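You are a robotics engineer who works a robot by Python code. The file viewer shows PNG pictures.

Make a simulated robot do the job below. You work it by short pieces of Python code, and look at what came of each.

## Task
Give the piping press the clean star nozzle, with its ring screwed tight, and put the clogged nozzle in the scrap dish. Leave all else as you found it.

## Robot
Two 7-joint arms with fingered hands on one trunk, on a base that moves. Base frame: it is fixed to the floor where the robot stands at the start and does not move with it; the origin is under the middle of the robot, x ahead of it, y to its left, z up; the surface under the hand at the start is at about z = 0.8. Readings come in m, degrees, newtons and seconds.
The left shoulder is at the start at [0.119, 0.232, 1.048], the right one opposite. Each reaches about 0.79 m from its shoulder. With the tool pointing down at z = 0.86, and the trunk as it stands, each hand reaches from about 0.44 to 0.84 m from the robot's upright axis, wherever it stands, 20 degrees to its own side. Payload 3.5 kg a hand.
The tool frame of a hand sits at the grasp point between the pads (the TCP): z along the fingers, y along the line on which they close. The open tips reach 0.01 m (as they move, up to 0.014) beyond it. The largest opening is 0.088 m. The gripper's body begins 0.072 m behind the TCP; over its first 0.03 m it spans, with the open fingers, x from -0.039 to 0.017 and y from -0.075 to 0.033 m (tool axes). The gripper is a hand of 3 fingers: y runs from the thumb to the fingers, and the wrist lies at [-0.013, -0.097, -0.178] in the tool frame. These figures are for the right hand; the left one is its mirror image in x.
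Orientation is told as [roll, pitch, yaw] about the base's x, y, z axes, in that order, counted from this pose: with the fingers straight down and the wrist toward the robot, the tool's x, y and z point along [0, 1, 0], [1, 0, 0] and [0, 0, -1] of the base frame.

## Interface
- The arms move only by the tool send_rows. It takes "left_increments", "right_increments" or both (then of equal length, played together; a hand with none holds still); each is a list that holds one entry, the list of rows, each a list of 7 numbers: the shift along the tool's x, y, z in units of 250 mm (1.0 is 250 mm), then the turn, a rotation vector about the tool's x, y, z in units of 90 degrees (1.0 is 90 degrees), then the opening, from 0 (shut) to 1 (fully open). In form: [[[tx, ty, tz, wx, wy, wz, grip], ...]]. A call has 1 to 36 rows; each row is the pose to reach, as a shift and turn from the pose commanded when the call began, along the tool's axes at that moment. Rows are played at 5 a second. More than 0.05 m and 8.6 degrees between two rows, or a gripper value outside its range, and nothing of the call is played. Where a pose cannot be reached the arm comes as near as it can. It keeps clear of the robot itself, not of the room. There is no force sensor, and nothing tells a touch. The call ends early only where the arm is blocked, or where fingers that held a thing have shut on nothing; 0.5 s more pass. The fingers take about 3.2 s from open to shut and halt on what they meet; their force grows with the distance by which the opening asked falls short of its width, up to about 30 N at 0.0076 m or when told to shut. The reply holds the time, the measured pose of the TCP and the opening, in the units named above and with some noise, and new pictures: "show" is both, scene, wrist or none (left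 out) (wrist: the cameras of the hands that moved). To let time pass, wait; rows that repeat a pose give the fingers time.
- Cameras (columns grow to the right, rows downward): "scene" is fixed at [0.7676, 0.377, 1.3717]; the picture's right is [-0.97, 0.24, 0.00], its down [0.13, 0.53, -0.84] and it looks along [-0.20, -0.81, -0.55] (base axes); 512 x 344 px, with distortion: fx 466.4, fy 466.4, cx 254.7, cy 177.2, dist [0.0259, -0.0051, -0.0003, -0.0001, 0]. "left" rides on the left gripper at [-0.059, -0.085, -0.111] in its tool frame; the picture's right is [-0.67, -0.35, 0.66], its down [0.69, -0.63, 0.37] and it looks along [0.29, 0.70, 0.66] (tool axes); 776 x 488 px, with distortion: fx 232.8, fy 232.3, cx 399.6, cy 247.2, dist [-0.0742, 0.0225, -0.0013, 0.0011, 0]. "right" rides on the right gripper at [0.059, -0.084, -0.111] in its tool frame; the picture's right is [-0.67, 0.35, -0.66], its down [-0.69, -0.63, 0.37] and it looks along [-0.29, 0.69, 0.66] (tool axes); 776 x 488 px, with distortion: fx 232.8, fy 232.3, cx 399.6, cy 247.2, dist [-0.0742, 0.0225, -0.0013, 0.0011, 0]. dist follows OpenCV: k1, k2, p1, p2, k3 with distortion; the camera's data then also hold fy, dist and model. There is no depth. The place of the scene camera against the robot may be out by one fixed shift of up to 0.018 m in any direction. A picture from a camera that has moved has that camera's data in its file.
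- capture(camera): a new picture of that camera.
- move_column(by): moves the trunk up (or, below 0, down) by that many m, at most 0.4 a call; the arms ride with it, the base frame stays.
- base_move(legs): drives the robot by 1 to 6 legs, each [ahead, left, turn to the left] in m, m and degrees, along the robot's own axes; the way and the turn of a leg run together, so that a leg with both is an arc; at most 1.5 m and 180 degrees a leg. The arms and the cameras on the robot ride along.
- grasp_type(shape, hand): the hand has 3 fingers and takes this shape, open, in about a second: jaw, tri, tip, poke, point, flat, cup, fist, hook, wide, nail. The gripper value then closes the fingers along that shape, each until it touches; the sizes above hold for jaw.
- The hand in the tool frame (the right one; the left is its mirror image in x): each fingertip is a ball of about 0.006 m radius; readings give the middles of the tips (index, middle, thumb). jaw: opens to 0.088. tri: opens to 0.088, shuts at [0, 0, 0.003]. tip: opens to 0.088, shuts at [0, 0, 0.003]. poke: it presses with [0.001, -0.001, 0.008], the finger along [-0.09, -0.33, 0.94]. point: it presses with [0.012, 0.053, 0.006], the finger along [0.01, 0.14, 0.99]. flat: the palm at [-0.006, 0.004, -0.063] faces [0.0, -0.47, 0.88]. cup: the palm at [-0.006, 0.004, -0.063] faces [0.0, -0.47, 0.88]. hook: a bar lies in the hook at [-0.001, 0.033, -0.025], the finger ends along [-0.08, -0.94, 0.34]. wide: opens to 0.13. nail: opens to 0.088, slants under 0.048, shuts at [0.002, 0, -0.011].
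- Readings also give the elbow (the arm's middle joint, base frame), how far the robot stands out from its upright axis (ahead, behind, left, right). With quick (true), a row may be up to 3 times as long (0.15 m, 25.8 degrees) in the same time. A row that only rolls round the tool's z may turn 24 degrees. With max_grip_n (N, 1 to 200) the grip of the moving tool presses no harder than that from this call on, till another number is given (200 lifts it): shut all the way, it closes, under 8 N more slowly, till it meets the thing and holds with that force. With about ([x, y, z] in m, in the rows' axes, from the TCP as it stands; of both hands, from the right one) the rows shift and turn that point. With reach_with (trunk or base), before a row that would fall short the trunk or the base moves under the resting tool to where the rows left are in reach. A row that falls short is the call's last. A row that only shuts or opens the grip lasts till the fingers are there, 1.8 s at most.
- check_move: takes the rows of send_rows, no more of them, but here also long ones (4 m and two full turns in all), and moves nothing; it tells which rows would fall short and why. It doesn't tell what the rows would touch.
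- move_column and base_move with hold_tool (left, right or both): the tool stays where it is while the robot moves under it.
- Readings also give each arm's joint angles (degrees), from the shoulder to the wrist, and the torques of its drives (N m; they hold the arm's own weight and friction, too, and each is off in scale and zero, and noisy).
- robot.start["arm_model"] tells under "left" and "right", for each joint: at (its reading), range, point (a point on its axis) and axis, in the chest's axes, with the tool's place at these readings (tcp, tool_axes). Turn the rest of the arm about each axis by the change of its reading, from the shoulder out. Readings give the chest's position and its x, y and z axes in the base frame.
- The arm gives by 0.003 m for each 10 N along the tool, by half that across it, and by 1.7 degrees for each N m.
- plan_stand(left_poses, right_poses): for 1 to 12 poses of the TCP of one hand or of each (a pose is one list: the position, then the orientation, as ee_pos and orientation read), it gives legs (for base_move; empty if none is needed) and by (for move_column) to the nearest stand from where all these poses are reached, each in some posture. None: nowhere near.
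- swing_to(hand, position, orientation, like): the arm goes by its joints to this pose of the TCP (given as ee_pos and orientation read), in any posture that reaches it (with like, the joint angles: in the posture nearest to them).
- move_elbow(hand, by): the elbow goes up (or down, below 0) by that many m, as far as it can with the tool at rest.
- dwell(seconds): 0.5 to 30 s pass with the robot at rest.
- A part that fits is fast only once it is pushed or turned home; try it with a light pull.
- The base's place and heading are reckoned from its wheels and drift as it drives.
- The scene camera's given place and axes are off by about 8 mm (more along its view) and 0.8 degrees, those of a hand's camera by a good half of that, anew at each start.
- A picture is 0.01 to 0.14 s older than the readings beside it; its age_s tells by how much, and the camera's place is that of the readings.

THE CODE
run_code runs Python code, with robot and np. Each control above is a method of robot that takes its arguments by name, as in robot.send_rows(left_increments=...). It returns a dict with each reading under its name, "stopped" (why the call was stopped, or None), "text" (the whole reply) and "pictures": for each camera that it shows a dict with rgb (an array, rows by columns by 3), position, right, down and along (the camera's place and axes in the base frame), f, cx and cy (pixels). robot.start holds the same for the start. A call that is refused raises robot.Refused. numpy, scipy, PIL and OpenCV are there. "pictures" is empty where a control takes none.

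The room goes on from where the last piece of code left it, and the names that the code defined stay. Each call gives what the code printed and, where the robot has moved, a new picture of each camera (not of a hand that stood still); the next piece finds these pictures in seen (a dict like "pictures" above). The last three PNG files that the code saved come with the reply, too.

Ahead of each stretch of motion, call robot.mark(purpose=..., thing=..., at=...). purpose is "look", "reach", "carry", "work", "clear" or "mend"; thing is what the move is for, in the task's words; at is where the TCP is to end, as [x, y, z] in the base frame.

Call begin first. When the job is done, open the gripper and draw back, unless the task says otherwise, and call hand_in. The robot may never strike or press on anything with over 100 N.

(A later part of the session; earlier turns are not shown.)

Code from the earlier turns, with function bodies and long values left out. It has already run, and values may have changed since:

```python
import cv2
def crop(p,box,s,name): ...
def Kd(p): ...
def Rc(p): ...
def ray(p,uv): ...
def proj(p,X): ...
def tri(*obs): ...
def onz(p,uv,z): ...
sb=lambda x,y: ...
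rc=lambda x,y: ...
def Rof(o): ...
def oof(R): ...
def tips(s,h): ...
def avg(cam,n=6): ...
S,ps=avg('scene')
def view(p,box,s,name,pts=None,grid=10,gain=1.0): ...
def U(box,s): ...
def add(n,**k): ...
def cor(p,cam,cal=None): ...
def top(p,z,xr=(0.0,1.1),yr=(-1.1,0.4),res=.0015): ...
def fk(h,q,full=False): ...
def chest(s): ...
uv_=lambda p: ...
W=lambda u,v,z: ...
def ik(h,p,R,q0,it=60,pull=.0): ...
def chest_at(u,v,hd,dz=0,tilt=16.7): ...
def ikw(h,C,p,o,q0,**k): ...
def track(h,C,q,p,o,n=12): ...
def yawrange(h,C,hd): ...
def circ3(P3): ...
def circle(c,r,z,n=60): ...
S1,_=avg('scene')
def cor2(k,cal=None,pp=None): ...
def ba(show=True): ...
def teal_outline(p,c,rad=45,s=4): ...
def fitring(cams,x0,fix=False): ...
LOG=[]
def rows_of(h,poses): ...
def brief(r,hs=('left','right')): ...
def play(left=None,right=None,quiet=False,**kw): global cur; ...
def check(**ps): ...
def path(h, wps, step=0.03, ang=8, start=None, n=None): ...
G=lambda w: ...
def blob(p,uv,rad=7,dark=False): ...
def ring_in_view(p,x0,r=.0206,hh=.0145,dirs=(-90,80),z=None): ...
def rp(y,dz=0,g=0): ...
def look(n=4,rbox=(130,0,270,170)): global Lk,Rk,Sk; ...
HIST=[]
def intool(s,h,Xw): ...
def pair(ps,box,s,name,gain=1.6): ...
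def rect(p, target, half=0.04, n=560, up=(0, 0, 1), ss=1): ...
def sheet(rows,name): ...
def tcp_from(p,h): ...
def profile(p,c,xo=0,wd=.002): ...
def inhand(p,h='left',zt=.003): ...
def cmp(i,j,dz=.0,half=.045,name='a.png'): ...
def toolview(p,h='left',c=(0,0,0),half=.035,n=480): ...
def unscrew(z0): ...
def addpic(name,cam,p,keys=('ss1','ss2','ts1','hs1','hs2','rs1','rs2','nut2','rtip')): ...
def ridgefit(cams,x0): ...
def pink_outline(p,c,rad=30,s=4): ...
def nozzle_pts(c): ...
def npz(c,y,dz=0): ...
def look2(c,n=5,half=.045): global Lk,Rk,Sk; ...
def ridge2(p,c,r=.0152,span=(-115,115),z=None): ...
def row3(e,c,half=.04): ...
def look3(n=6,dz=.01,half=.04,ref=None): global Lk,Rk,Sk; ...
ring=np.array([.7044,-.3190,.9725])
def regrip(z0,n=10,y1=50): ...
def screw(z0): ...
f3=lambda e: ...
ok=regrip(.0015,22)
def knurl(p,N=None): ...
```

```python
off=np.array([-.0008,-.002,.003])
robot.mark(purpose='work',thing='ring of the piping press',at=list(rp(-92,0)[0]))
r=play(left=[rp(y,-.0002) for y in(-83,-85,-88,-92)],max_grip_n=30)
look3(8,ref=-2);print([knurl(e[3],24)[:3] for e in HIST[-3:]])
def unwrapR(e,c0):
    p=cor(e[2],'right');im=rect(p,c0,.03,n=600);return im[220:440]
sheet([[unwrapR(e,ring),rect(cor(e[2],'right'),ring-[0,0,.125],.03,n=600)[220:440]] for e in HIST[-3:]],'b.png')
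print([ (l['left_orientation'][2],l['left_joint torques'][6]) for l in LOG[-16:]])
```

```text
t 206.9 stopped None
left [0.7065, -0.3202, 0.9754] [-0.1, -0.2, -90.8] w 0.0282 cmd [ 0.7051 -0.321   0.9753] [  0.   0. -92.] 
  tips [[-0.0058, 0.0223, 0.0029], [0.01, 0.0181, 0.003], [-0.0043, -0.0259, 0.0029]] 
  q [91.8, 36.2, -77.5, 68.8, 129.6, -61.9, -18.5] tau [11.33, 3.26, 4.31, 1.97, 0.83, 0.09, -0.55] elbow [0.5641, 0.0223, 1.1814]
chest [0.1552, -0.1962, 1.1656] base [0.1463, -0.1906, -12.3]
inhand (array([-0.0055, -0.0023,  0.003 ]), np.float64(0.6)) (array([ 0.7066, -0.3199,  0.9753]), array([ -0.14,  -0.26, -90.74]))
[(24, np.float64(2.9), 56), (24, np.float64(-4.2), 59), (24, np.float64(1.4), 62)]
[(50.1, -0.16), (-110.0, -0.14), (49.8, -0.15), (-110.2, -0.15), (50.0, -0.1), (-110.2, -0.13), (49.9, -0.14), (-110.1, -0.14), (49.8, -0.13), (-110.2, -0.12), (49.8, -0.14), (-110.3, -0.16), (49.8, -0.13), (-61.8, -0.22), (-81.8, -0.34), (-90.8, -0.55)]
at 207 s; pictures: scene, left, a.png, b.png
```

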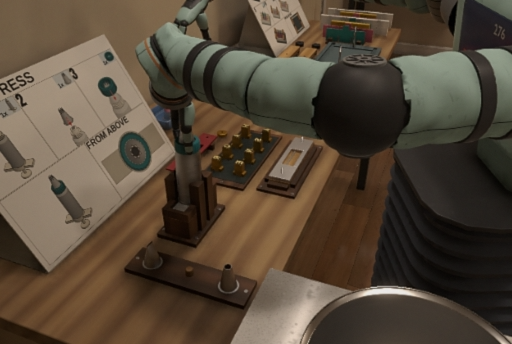

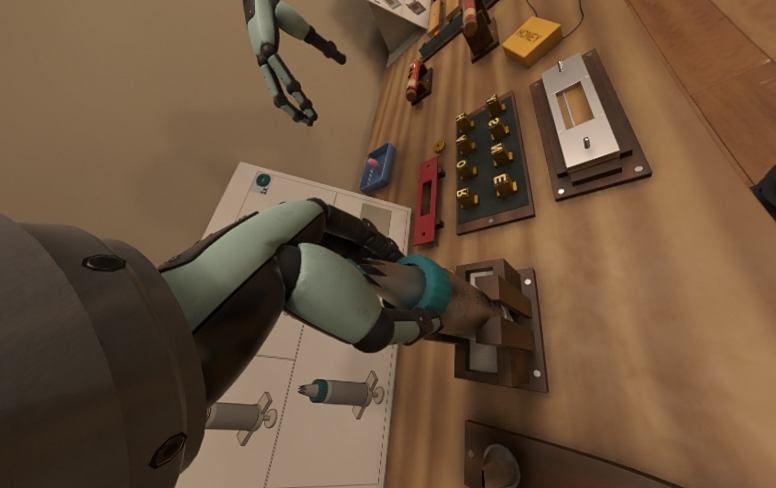

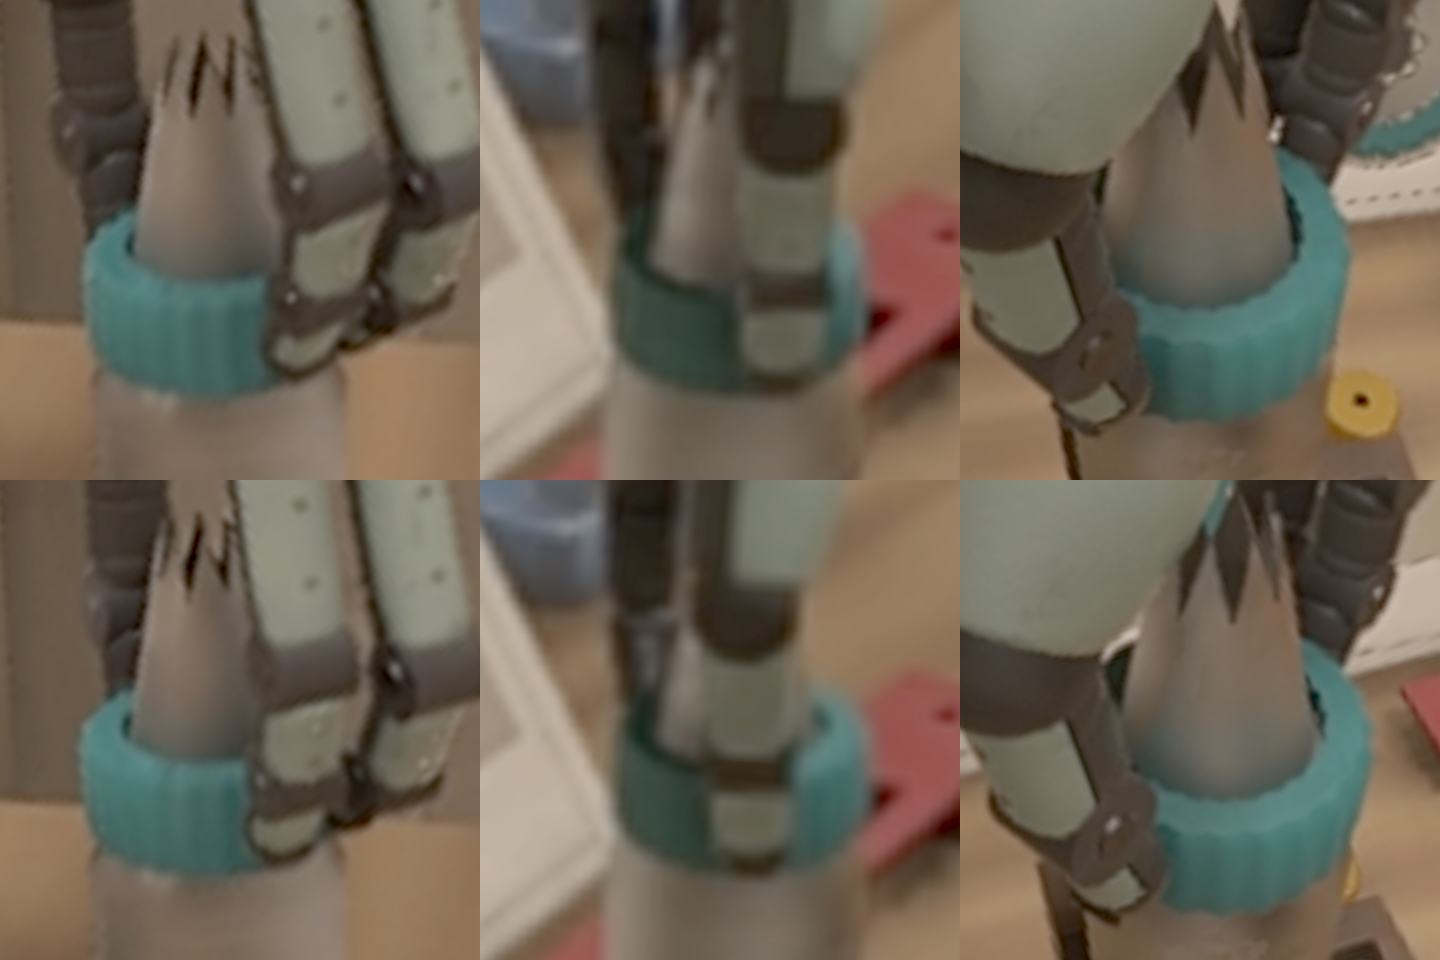

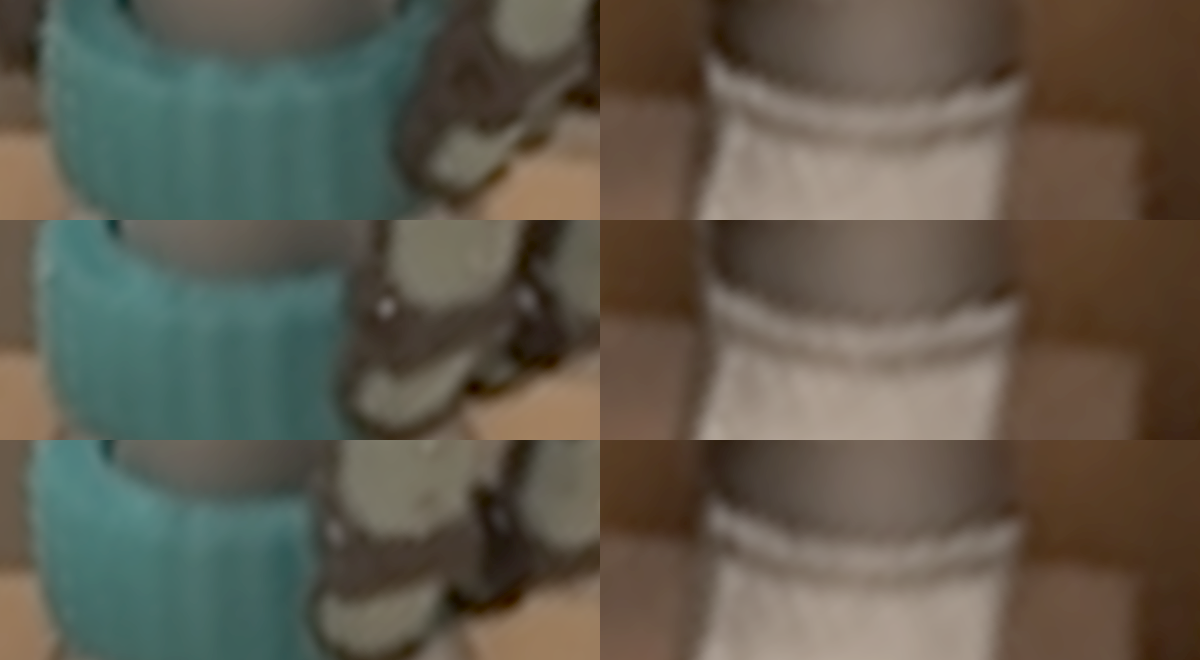

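```python
off=np.array([-.0035,-.0015,.003]);s1=[rp(-90.5,.0003),rp(-90.5,.0003,G(.06))]
off=np.array([0,0,.003]);s1+=[rp(-90,.012,G(.064)),rp(-90,.032,G(.069)),rp(-89,.055,G(.074))]
endp=np.array([.62,-.16,1.085])
s2=path('left',[(rp(-86,.075)[0]+[-.004,.008,0],[0,0,-85],G(.079)),(endp,[0,0,-45],1)],start=(s1[-1][0],[0,0,-89],G(.074)),step=.03)
robot.mark(purpose='clear',thing='ring of the piping press',at=list(endp))
r=play(left=s1+s2)
Lk,_=avg('left',8);Sk,_=avg('scene',8);Rk,_=avg('right',8)
sheet([[rect(cor(S,'scene'),ring+[0,0,.01],.045,n=480),rect(cor(Sk,'scene'),ring+[0,0,.01],.045,n=480),rect(cor(Rk,'right'),ring+[0,0,.01],.045,n=480)],[rect(cor(S,'scene'),ring-[0,0,.11],.07,n=480),rect(cor(Sk,'scene'),ring-[0,0,.11],.07,n=480),rect(cor(Lk,'left'),ring+[0,0,.01],.045,n=480)]],'a.png')
pair([S1,Sk],(0,20,350,320),2.2,'b.png')
print(fitring([cor(Sk,'scene'),cor(Rk,'right'),cor(Lk,'left')],[.704,-.318,.973,.021,.015]),fitring([cor2(k) for k in('S0','R1','L1')],[.704,-.318,.973,.021,.015]))
```

```text
t 211.1 stopped None
left [0.6196, -0.1608, 1.0864] [-0.2, 0.0, -44.9] w 0.0865 cmd [ 0.62  -0.16   1.085] [  0.   0. -45.] 
  tips [[-0.0052, 0.0464, 0.004], [0.0093, 0.0488, 0.0029], [-0.0003, -0.0498, 0.001]] 
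  q [118.0, 76.8, -97.5, 124.6, 100.6, -56.4, 61.1] tau [7.78, 1.43, 3.48, -1.25, -0.01, 0.15, -0.16] elbow [0.4731, 0.19, 1.3177]
chest [0.1522, -0.1948, 1.1672] base [0.1463, -0.1906, -12.3]
(array([ 0.7035, -0.3192,  0.9728,  0.0205,  0.0154]), np.float64(0.48)) (array([ 0.7034, -0.3182,  0.973 ,  0.0206,  0.0144]), np.float64(0.45))
at 211 s; pictures: scene, left, a.png, b.png
```

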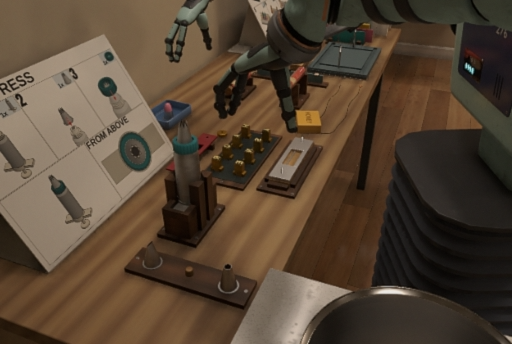

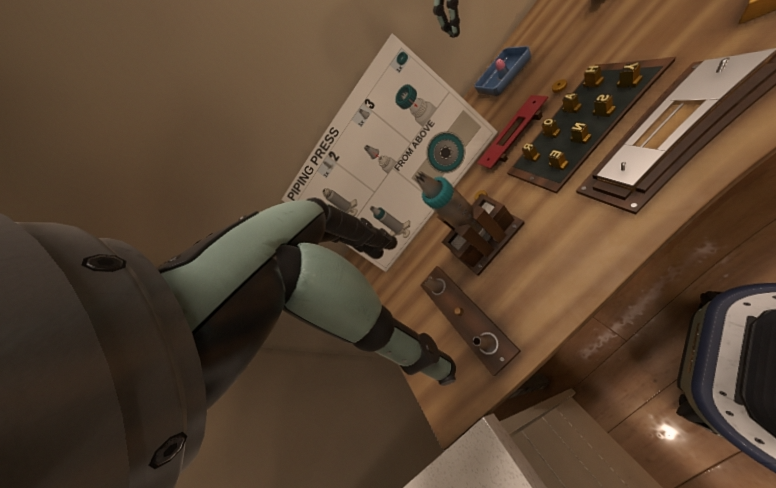

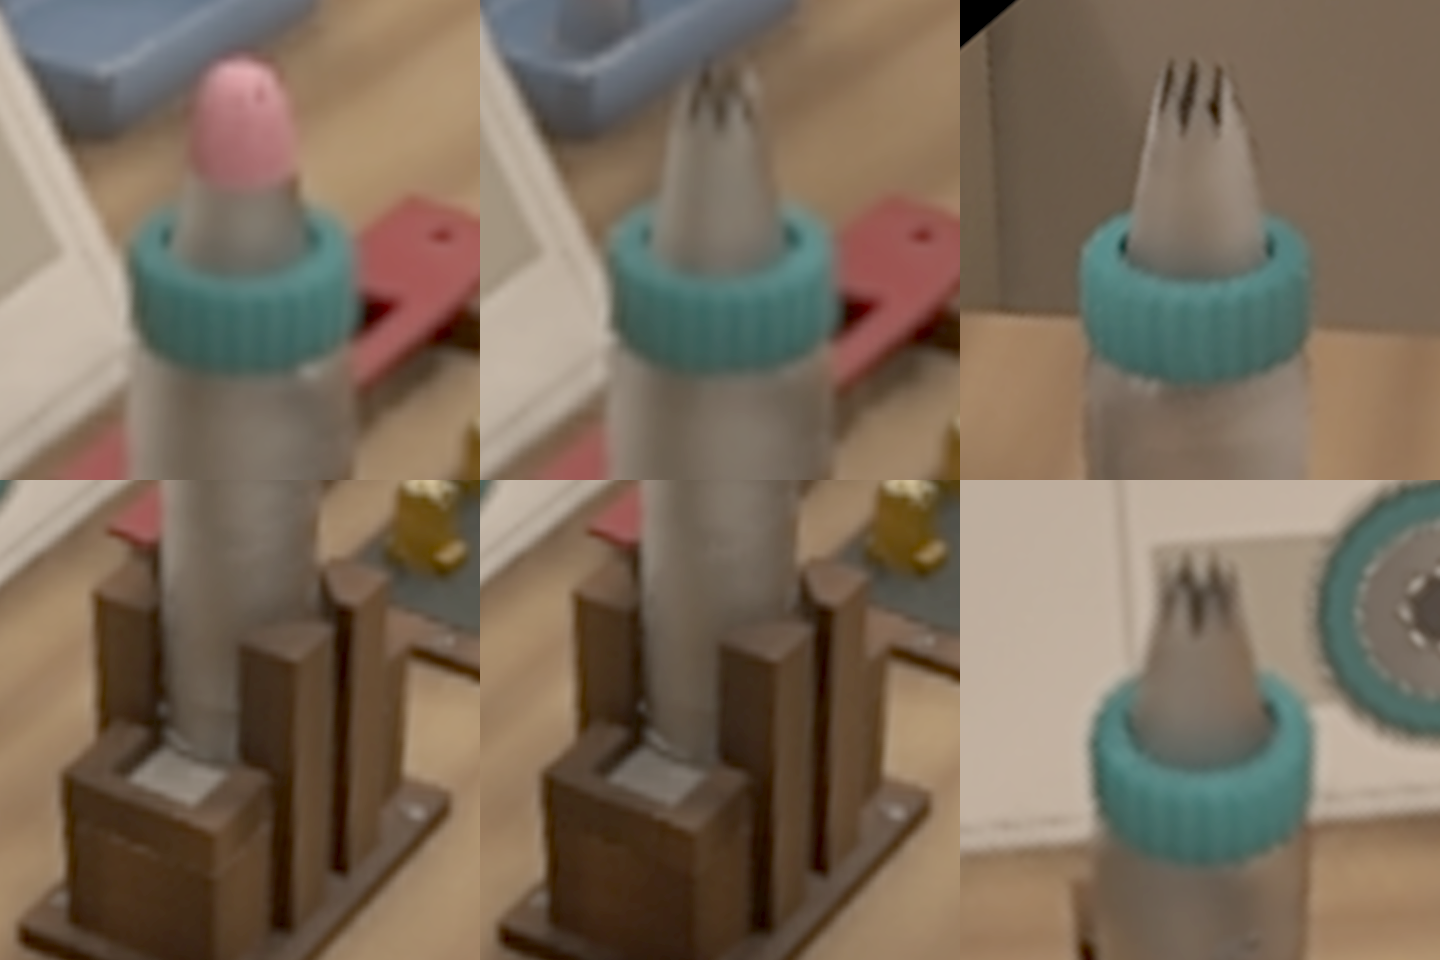

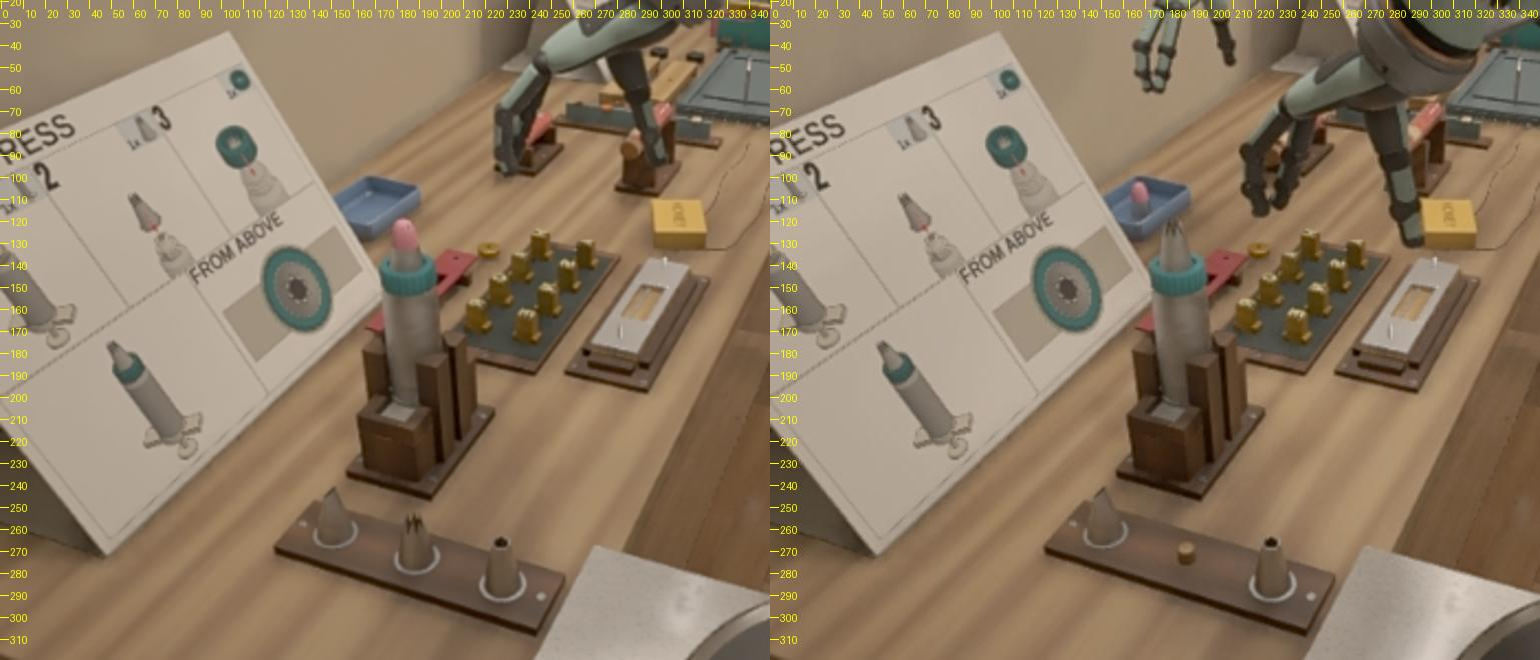

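Request:
hand_in()

```text
Handed in.
```

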